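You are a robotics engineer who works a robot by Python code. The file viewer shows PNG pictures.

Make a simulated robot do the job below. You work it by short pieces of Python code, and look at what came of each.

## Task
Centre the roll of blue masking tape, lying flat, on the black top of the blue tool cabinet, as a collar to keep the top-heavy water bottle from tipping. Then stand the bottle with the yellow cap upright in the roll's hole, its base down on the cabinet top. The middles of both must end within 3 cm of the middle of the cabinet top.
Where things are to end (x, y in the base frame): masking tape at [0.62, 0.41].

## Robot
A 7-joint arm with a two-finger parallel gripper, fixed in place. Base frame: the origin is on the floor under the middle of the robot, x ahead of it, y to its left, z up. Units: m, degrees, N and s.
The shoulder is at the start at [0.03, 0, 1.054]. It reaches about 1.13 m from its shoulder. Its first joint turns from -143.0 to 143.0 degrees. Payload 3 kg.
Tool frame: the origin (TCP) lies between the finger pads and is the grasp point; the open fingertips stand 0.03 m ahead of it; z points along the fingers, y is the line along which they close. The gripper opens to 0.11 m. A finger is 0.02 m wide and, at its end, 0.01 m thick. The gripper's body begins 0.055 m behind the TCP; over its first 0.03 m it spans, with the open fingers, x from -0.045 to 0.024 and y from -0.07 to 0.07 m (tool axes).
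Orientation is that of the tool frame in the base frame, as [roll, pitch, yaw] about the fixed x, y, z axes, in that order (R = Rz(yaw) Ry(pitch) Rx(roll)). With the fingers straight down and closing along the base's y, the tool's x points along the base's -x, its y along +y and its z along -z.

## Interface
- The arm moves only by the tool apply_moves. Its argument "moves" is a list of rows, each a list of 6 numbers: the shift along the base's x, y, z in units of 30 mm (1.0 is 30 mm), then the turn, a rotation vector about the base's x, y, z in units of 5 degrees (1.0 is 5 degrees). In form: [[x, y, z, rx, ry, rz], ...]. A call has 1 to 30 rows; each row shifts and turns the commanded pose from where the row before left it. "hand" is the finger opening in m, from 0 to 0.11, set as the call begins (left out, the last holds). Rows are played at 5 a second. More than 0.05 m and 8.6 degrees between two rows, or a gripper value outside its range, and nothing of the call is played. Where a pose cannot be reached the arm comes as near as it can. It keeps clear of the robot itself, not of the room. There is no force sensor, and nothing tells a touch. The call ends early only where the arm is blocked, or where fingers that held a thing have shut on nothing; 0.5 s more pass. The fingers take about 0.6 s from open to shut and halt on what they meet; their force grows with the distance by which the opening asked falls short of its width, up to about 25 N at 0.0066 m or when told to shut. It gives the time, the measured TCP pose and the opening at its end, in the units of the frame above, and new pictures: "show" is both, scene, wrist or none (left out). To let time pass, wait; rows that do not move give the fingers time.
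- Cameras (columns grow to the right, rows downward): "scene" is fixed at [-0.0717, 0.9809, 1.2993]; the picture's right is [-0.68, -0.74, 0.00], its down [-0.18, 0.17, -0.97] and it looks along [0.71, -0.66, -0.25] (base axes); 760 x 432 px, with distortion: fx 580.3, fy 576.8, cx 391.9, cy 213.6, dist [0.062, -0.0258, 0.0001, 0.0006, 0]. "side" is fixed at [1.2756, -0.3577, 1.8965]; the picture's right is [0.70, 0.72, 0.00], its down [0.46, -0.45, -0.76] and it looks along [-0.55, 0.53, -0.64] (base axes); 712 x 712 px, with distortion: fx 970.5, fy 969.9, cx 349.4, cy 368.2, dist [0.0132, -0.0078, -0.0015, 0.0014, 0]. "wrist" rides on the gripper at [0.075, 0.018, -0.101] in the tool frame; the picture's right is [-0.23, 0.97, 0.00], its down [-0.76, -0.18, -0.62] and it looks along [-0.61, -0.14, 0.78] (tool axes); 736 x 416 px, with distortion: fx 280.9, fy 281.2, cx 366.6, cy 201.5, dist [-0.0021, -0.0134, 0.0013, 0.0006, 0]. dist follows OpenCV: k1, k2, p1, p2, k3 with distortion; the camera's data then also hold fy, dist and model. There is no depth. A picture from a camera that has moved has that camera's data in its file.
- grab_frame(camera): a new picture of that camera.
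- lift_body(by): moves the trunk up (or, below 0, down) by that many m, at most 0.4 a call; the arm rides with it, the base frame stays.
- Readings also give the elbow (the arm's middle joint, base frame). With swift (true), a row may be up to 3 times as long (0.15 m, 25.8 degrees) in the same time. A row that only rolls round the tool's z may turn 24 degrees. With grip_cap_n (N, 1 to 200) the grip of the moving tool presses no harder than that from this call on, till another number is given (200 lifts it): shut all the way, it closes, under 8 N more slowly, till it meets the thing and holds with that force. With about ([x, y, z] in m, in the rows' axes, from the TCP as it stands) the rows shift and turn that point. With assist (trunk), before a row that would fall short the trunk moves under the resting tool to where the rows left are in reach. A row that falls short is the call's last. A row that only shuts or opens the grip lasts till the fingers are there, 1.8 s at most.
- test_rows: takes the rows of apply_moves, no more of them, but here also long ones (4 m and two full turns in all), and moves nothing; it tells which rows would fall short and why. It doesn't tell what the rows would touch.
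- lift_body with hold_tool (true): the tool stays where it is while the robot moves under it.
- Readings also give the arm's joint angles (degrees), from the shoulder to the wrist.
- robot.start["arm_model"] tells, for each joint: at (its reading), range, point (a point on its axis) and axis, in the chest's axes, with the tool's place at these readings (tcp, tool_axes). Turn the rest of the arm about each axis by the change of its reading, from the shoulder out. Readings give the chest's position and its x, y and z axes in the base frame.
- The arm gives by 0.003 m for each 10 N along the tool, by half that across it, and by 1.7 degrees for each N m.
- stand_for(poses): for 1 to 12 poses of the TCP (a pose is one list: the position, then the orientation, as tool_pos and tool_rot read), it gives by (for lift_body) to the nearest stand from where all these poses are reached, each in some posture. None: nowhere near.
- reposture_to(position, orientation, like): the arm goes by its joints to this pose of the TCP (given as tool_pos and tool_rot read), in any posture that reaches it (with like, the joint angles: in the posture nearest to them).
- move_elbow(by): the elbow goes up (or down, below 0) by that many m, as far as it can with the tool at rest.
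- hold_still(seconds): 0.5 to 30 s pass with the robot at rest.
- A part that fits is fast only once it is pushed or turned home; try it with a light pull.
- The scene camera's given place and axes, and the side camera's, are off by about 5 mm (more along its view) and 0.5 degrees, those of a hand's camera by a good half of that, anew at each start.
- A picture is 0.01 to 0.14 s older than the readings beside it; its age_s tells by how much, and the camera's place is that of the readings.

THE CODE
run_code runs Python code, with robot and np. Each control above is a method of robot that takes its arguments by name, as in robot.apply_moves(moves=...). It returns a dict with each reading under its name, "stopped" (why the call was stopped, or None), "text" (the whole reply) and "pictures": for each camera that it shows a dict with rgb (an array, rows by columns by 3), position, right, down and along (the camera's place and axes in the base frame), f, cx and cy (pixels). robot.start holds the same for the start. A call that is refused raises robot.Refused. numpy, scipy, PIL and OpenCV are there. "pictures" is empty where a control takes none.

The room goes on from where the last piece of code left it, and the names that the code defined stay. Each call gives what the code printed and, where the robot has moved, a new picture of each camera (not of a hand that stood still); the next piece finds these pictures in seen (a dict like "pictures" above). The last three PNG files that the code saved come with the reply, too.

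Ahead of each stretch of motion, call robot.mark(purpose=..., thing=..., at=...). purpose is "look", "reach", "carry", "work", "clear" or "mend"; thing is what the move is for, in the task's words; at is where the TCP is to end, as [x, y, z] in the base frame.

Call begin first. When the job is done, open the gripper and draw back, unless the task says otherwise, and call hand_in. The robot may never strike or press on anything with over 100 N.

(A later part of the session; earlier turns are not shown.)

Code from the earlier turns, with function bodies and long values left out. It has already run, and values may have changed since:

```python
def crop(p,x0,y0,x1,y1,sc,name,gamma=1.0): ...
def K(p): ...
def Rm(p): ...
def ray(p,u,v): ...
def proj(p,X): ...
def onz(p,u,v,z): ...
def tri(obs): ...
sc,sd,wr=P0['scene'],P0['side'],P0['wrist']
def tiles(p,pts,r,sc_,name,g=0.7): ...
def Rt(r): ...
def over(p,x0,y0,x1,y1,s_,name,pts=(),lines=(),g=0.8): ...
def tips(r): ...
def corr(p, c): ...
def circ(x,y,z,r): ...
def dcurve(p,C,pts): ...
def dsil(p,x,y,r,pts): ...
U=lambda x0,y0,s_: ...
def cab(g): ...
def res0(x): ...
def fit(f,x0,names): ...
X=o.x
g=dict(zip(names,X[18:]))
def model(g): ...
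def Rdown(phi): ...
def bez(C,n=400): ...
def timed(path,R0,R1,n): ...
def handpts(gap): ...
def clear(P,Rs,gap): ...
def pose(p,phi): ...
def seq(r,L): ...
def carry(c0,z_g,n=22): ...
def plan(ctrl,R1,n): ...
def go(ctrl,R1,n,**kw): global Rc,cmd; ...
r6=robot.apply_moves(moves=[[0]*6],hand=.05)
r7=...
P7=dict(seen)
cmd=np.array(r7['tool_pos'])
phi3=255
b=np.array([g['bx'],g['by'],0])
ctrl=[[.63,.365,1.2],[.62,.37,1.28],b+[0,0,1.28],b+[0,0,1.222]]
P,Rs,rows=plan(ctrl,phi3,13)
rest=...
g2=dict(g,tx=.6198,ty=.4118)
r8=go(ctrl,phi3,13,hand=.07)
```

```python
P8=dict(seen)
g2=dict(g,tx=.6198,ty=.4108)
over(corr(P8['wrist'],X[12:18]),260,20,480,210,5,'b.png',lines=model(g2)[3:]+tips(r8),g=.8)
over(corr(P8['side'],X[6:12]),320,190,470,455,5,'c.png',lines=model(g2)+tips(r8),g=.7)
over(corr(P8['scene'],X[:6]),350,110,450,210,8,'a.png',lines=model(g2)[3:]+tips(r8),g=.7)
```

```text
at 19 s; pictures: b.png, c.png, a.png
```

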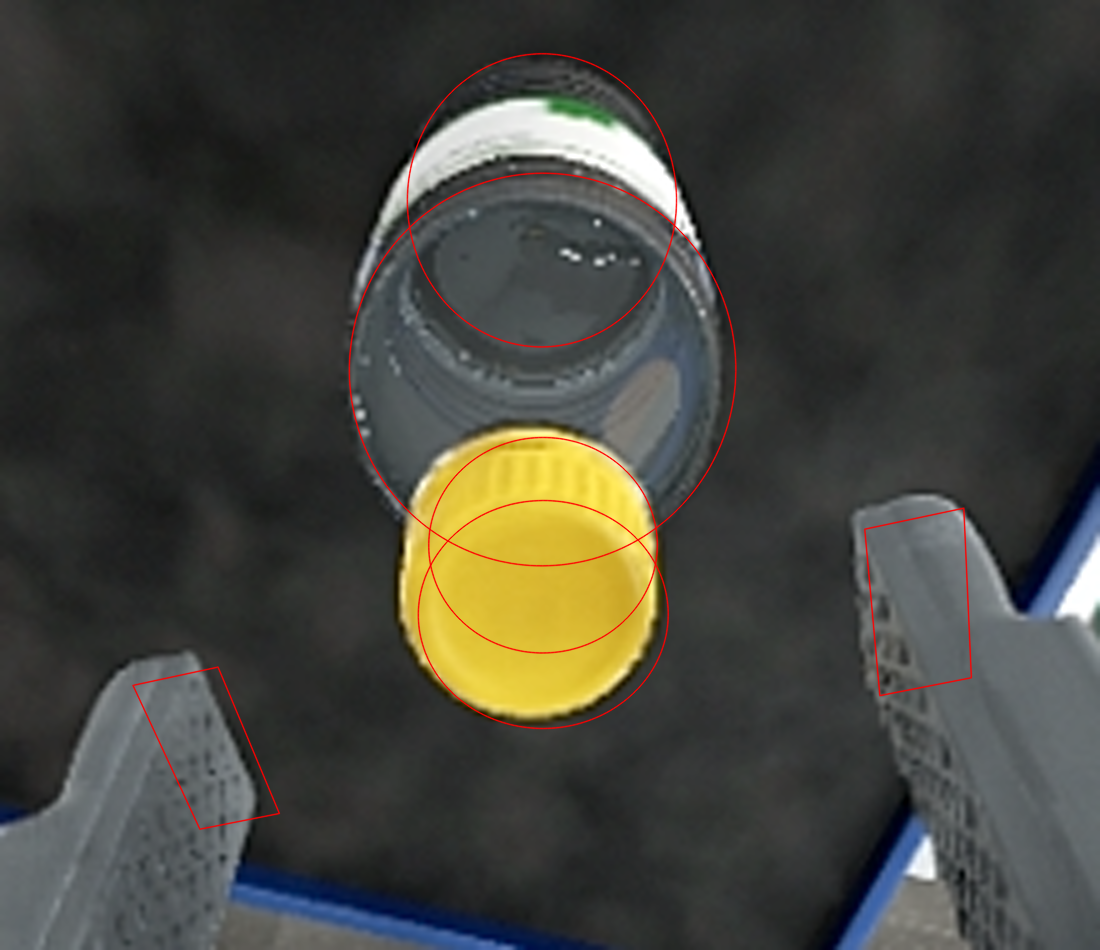

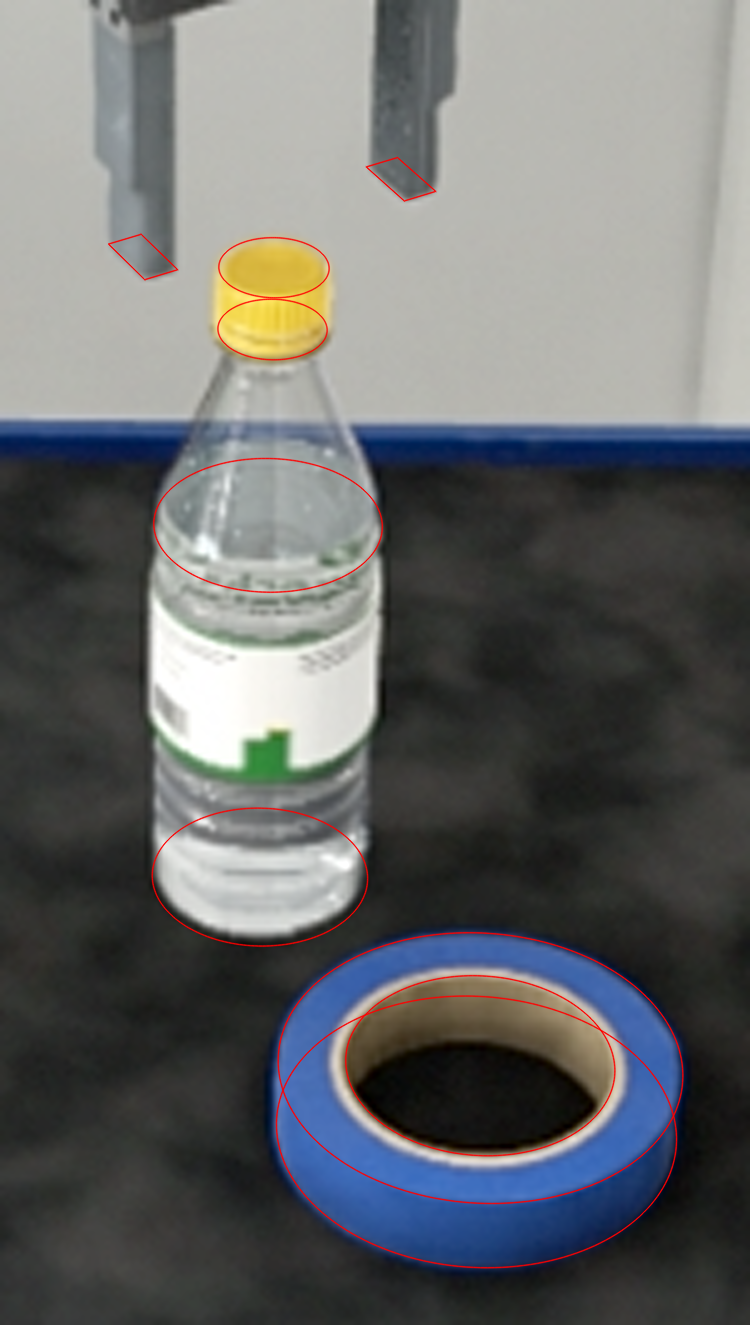

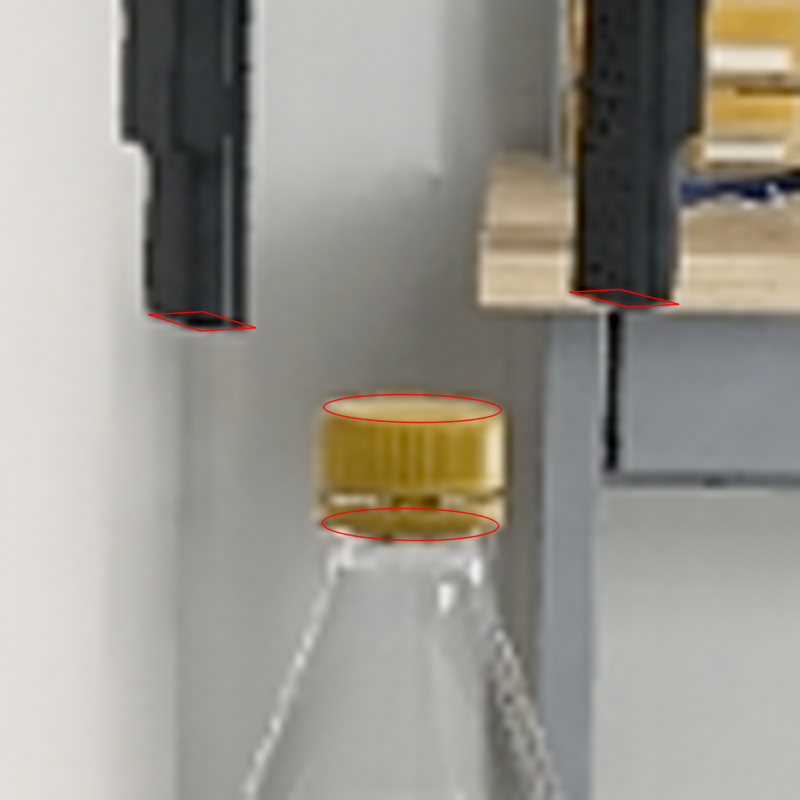

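```python
r9=go([b+[0,0,1.177]],phi3,4)
if r9['stopped'] is None and np.linalg.norm(np.array(r9['tool_pos'])-cmd)<.004:
    r10=robot.apply_moves(moves=[[0]*6],hand=0.0);print(r10['text'])
```

```text
time: 20.2
tool_pos: [0.5003, 0.4468, 1.1787]
tool_rot: [-179.9, -0.2, -15.2]
finger_gap: 0.0704
joint angles: [-55.8, 16.3, 9.0, 13.0, -12.2, 25.9, -120.3]
elbow: [0.3406, 0.2913, 1.5109]
joints allow a turn about the tool's z of: [290.0, -50.0]
trunk travel left (down, up): [-0.487, 0.003]
chest position: [0.0012, 0.0004, 1.1931]
chest axes: [[1.0, 0.0, -0.0005], [0.0, 1.0, -0.0001], [0.0005, 0.0001, 1.0]] 
aim [0.4988 0.4459 1.177 ] None
time: 21.5
tool_pos: [0.5007, 0.4465, 1.1786]
tool_rot: [180.0, -0.1, -15.2]
finger_gap: 0.031
joint angles: [-55.7, 16.4, 9.0, 12.9, -12.1, 26.0, -120.4]
elbow: [0.3406, 0.2913, 1.5109]
joints allow a turn about the tool's z of: [290.0, -50.0]
trunk travel left (down, up): [-0.487, 0.003]
chest position: [0.0013, 0.0004, 1.1931]
chest axes: [[1.0, 0.0, -0.0006], [0.0, 1.0, -0.0001], [0.0006, 0.0001, 1.0]]
at 22 s; pictures: scene, wrist, side
```

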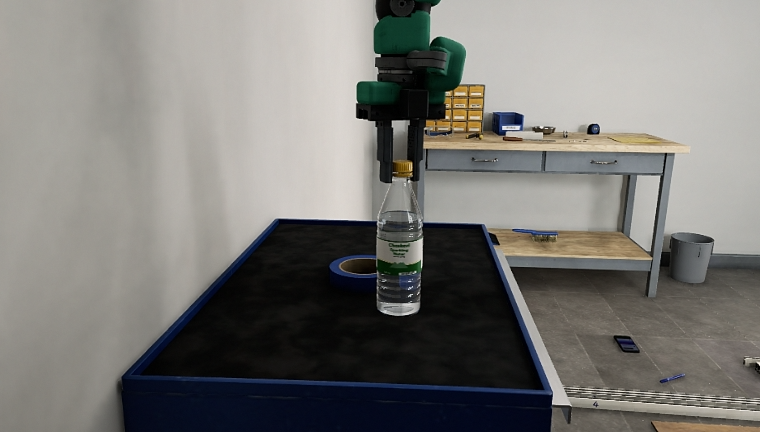

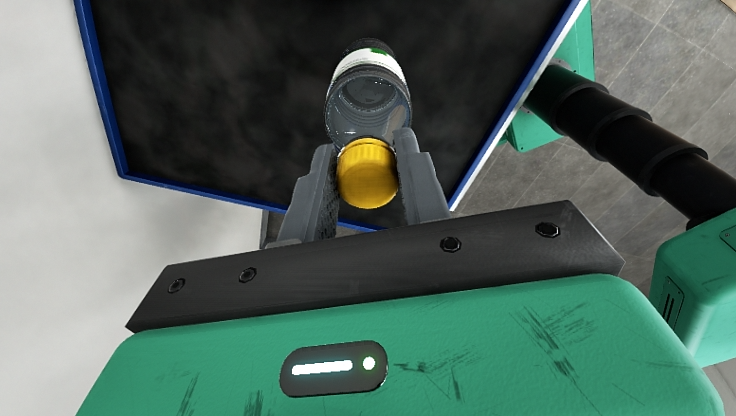

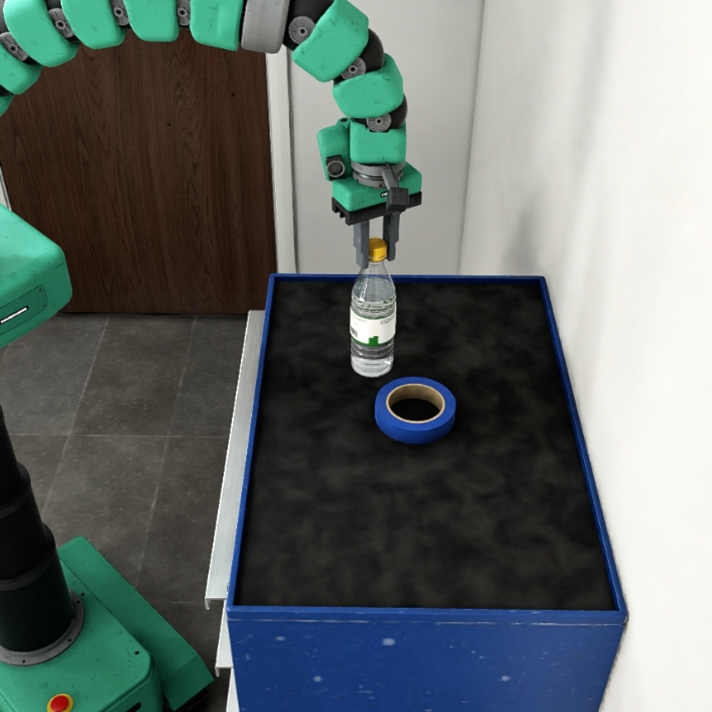

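```python
P10=dict(seen)
h=np.array([.6198,.4102,0])
ctrl=[cmd+[0,0,.06],cmd+[0.02,-.006,.065],h+[0,0,1.237],h+[0,0,1.216]]
P,Rs,rows=plan(ctrl,phi3,14);print(P-cmd)
t=robot.test_rows(moves=rows.tolist())['text'];print(t)
if t.startswith('every'):
    robot.mark(purpose='carry',thing='bottle with the yellow cap',at=(h+[0,0,1.177]).tolist())
    r11=go(ctrl,phi3,14)
```

```text
[[ 0.      0.      0.    ]
 [ 0.     -0.      0.0021]
 [ 0.0002 -0.0001  0.0084]
 [ 0.001  -0.0003  0.0184]
 [ 0.0042 -0.0012  0.0314]
 [ 0.0128 -0.0038  0.0445]
 [ 0.0277 -0.0082  0.0531]
 [ 0.0454 -0.0134  0.0568]
 [ 0.0634 -0.0187  0.0575]
 [ 0.0805 -0.0238  0.0563]
 [ 0.0957 -0.0282  0.0537]
 [ 0.1081 -0.0319  0.0501]
 [ 0.1168 -0.0344  0.0457]
 [ 0.1207 -0.0356  0.0411]
 [ 0.121  -0.0357  0.039 ]]
every row is in reach
time: 24.6
tool_pos: [0.6211, 0.411, 1.2162]
tool_rot: [180.0, -0.1, -15.2]
finger_gap: 0.031
joint angles: [-48.9, 22.6, 8.9, 1.3, -7.0, 35.2, -134.2]
elbow: [0.4115, 0.2883, 1.4569]
joints allow a turn about the tool's z of: [310.0, -40.0]
trunk travel left (down, up): [-0.487, 0.003]
chest position: [0.0018, 0.0006, 1.1932]
chest axes: [[1.0, 0.0, -0.001], [0.0, 1.0, -0.0003], [0.001, 0.0003, 1.0]] 
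aim [0.6198 0.4102 1.216 ] None
at 25 s; pictures: scene, wrist, side
```

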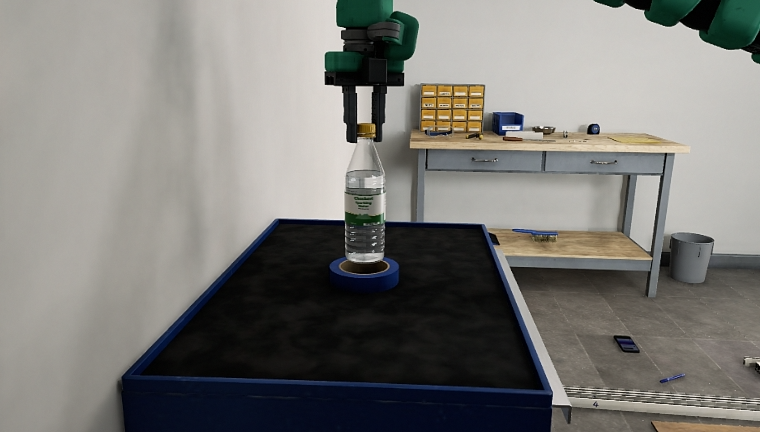

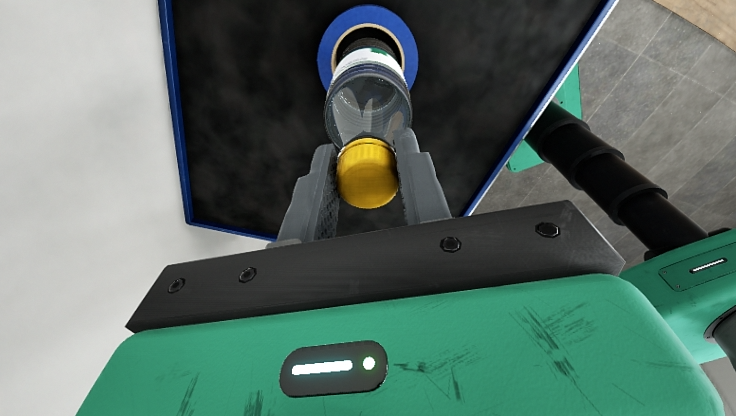

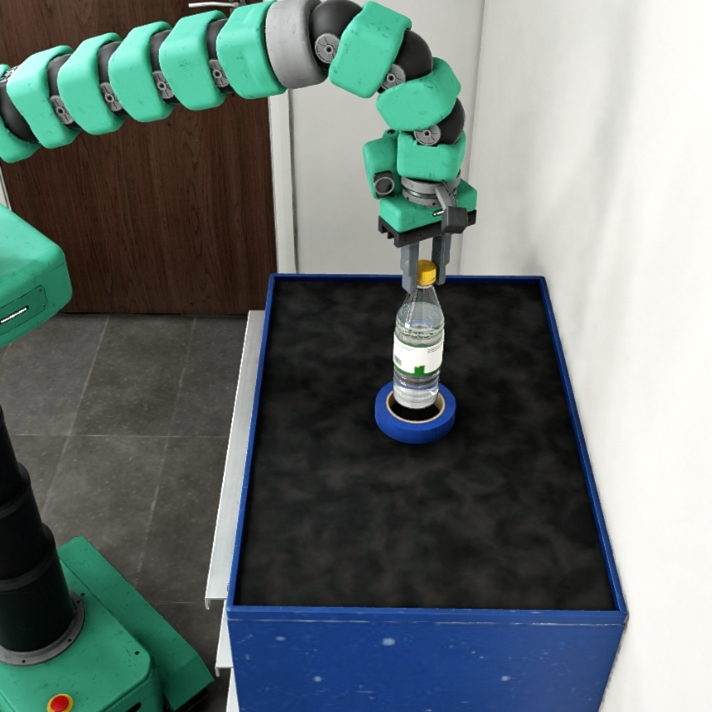

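```python
P11=dict(seen)
dz=r11['tool_pos'][2]-r10['tool_pos'][2]
g3=dict(g2,bx=.6198,by=.4105,z0=g['z0']+dz)
L=model(g2)[:2]+model(g3)[3:]
over(corr(P11['wrist'],X[12:18]),300,0,440,140,6,'b.png',lines=L,g=.6)
over(corr(P11['side'],X[6:12]),365,300,470,450,6,'c.png',lines=L,g=.7)
over(corr(P11['scene'],X[:6]),320,160,410,300,7,'a.png',lines=L,g=.7)
```

```text
at 25 s; pictures: b.png, c.png, a.png
```

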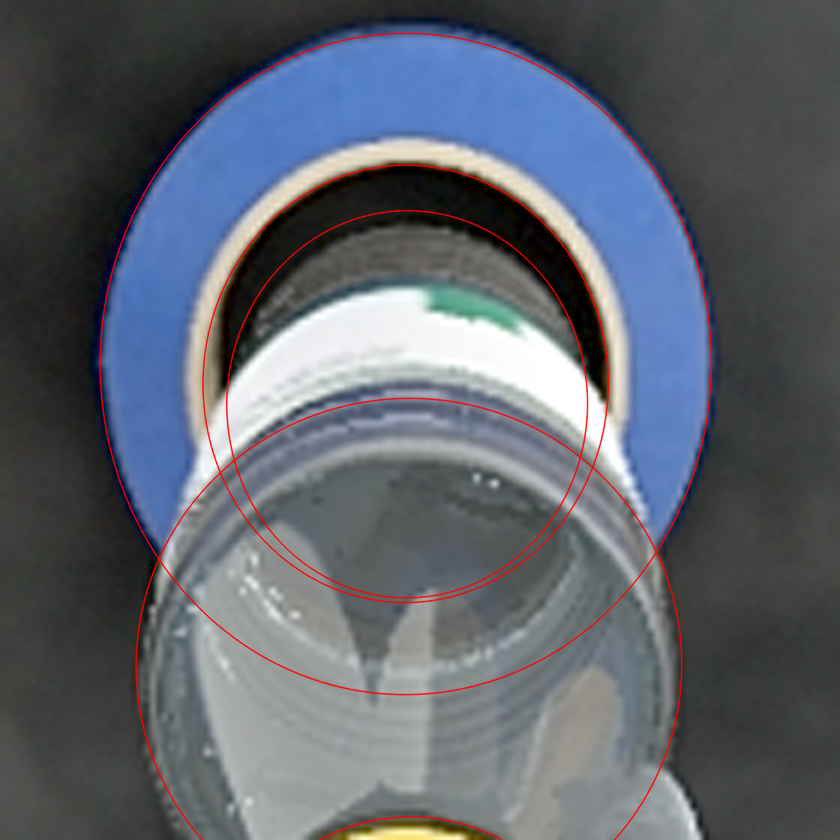

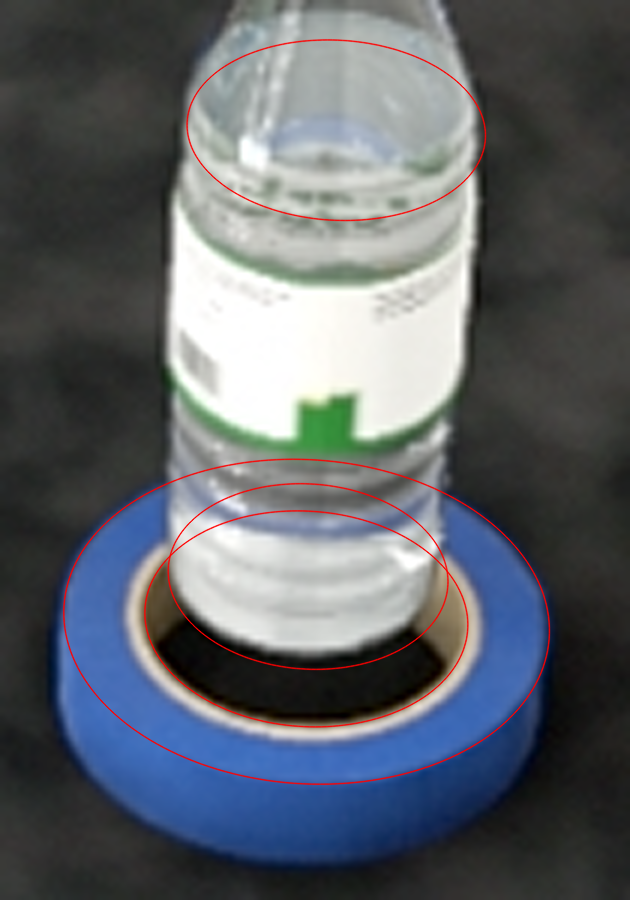

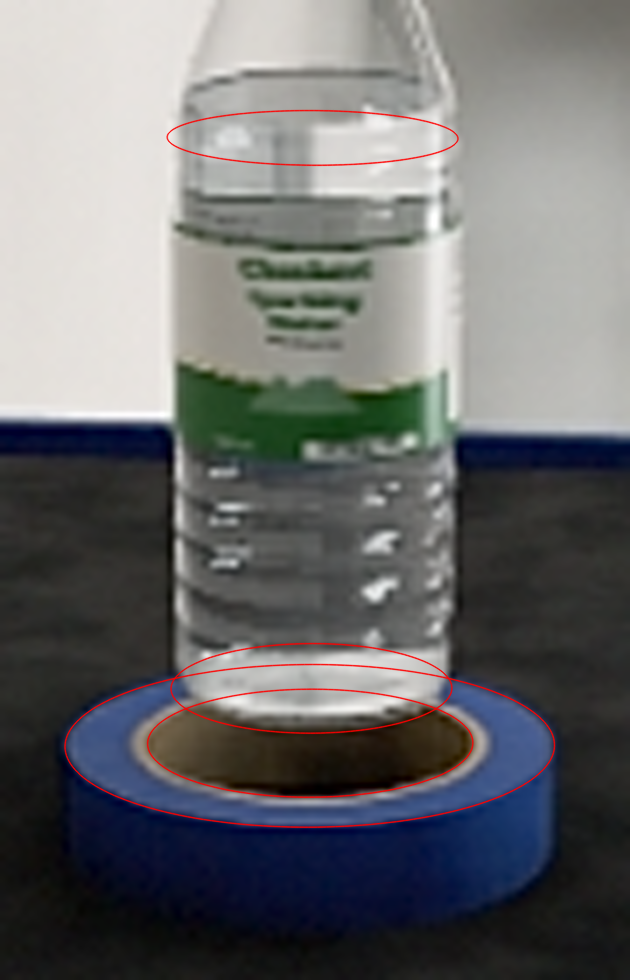

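```python
r12=go([h+[0,0,1.176]],phi3,7)
```

```text
time: 26.4
tool_pos: [0.6201, 0.4094, 1.1787]
tool_rot: [-179.8, -0.1, -15.2]
finger_gap: 0.031
joint angles: [-48.7, 22.2, 9.0, 3.8, -7.2, 32.2, -133.6]
elbow: [0.414, 0.288, 1.4507]
joints allow a turn about the tool's z of: [310.0, -40.0]
trunk travel left (down, up): [-0.487, 0.003]
chest position: [0.0015, 0.0003, 1.1932]
chest axes: [[1.0, 0.0, -0.0008], [0.0, 1.0, 0.0], [0.0008, 0.0, 1.0]] 
aim [0.6198 0.4102 1.176 ] None
at 26 s; pictures: scene, wrist, side
```

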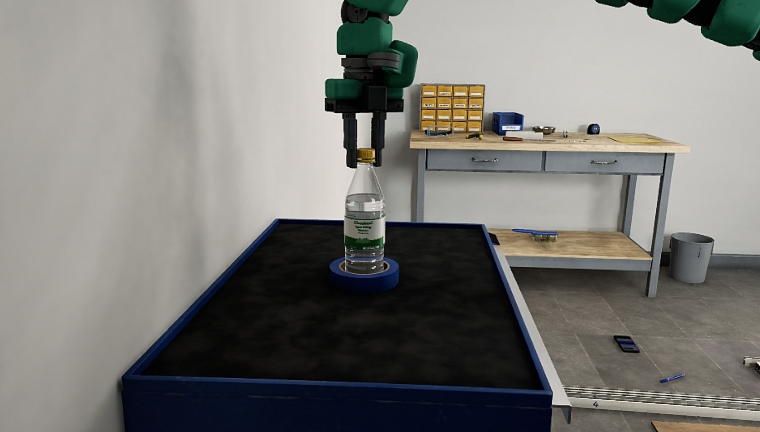

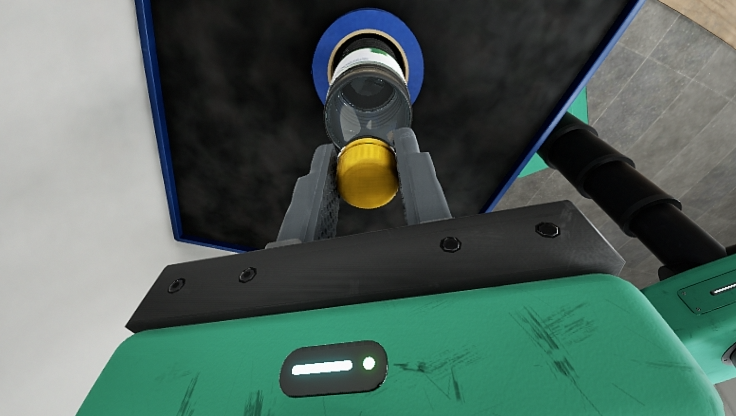

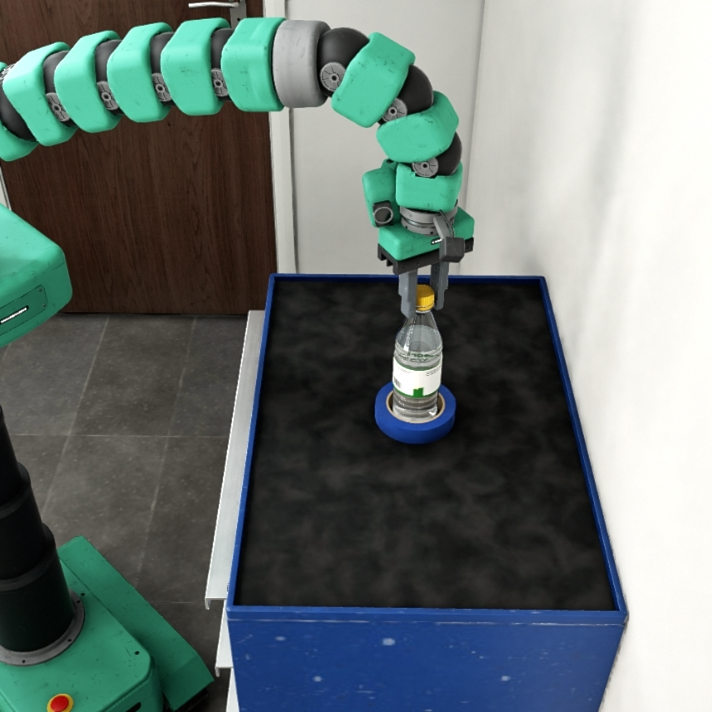

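```python
ctrl=[h+[0,0,1.24],h+[-.03,-.01,1.275],[.53,.37,1.29]]
P,Rs,rows=plan(ctrl,phi3,8)
t=robot.test_rows(moves=rows.tolist())['text'];print(t)
if t.startswith('every'):
    robot.mark(purpose='clear',thing='bottle with the yellow cap',at=[.53,.37,1.29])
    r13=robot.apply_moves(moves=[[0]*6],hand=.08);print(r13['finger_gap'])
    if r13['finger_gap']>.07: r14=go(ctrl,phi3,8,hand=.11)
```

```text
every row is in reach
0.0796
time: 30.2
tool_pos: [0.5319, 0.3717, 1.2933]
tool_rot: [-179.9, -0.1, -15.2]
finger_gap: 0.1095
joint angles: [-46.6, 13.9, 6.6, 11.2, -9.9, 30.9, -127.5]
elbow: [0.3424, 0.2278, 1.577]
joints allow a turn about the tool's z of: [300.0, -40.0]
trunk travel left (down, up): [-0.487, 0.003]
chest position: [0.0012, 0.0004, 1.1932]
chest axes: [[1.0, 0.0, -0.0005], [0.0, 1.0, -0.0001], [0.0005, 0.0001, 1.0]] 
aim [0.53 0.37 1.29] None
at 30 s; pictures: scene, wrist, side
```

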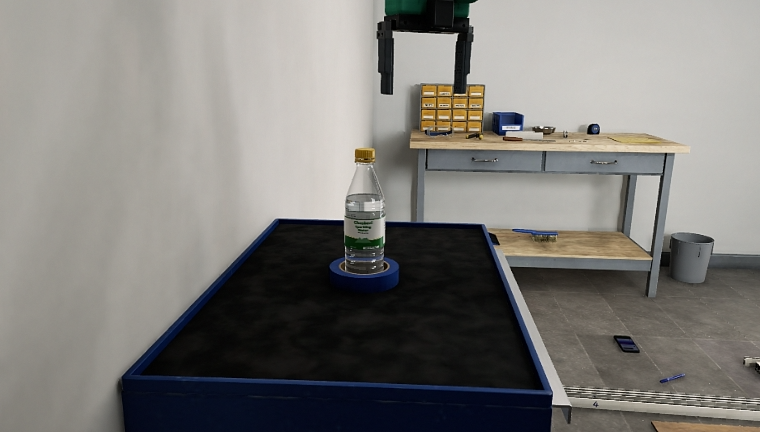

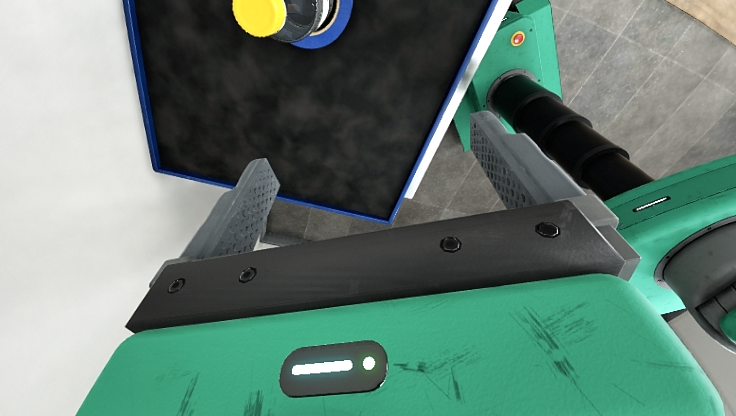

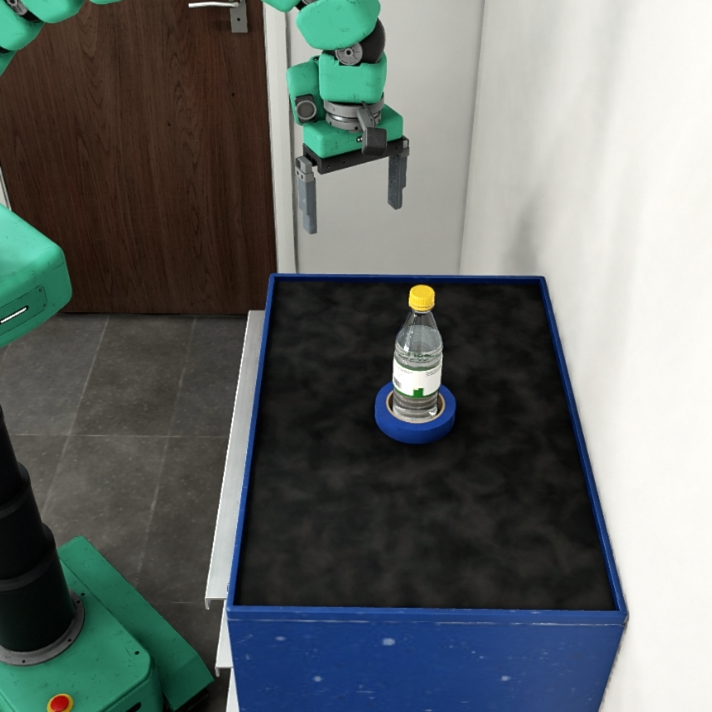

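```python
def capc(p,x0,y0,x1,y1):
    im=p['rgb'][y0:y1,x0:x1].astype(int);m=(im[...,0]-im[...,2]>55)&(im[...,1]-im[...,2]>40);v,u=np.nonzero(m);return u.mean()+x0,v.mean()+y0
a=corr(seen['scene'],X[:6]);c=corr(seen['side'],X[6:12])
print('cap now',tri([(a,*capc(a,350,140,382,170)),(c,*capc(c,402,278,442,318))]))
print('cap start',tri([(a,*capc(sc,385,155,418,182)),(c,*capc(sd,355,230,395,268))]),'middle',g['cx'],g['cy'])
L=model(dict(g,tx=.62,ty=.41,bx=.62,by=.41))
over(c,365,275,470,450,5,'c.png',lines=L,g=.7);over(a,320,140,410,300,6,'a.png',lines=L,g=.7)
```

```text
cap now (array([0.6202, 0.4087, 1.1663]), [0.0001, 0.0001])
cap start (array([0.4991, 0.4451, 1.1659]), [0.0001, 0.0001]) middle 0.6210538128679476 0.4085220911793523
at 30 s; pictures: c.png, a.png
```

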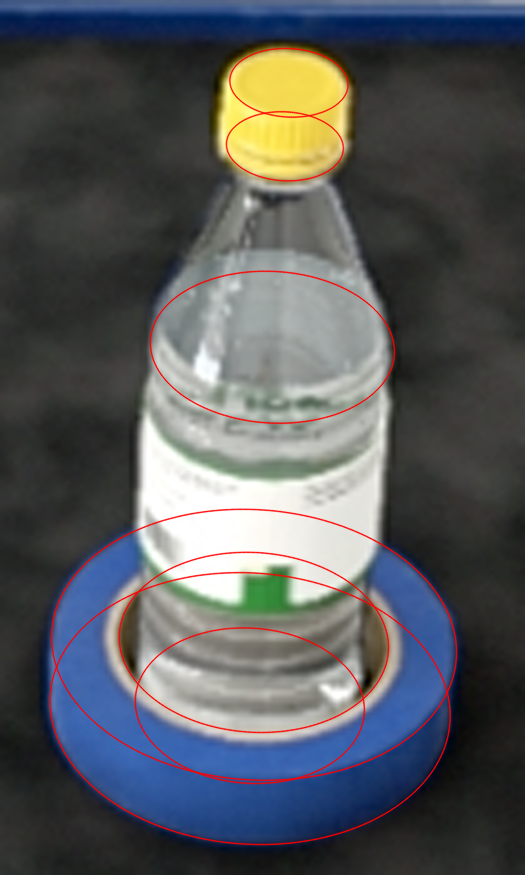

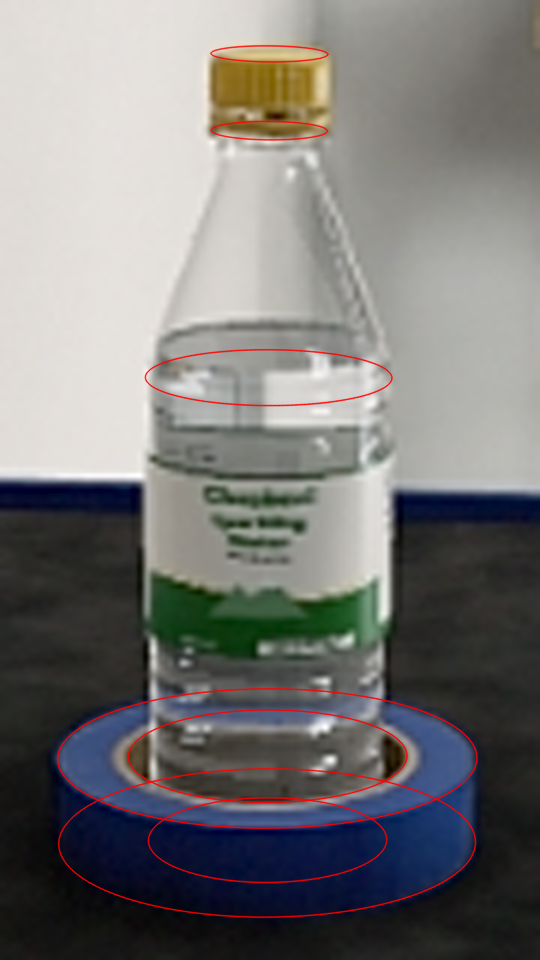

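Request:
hand_in()

```text
Handed in.
```

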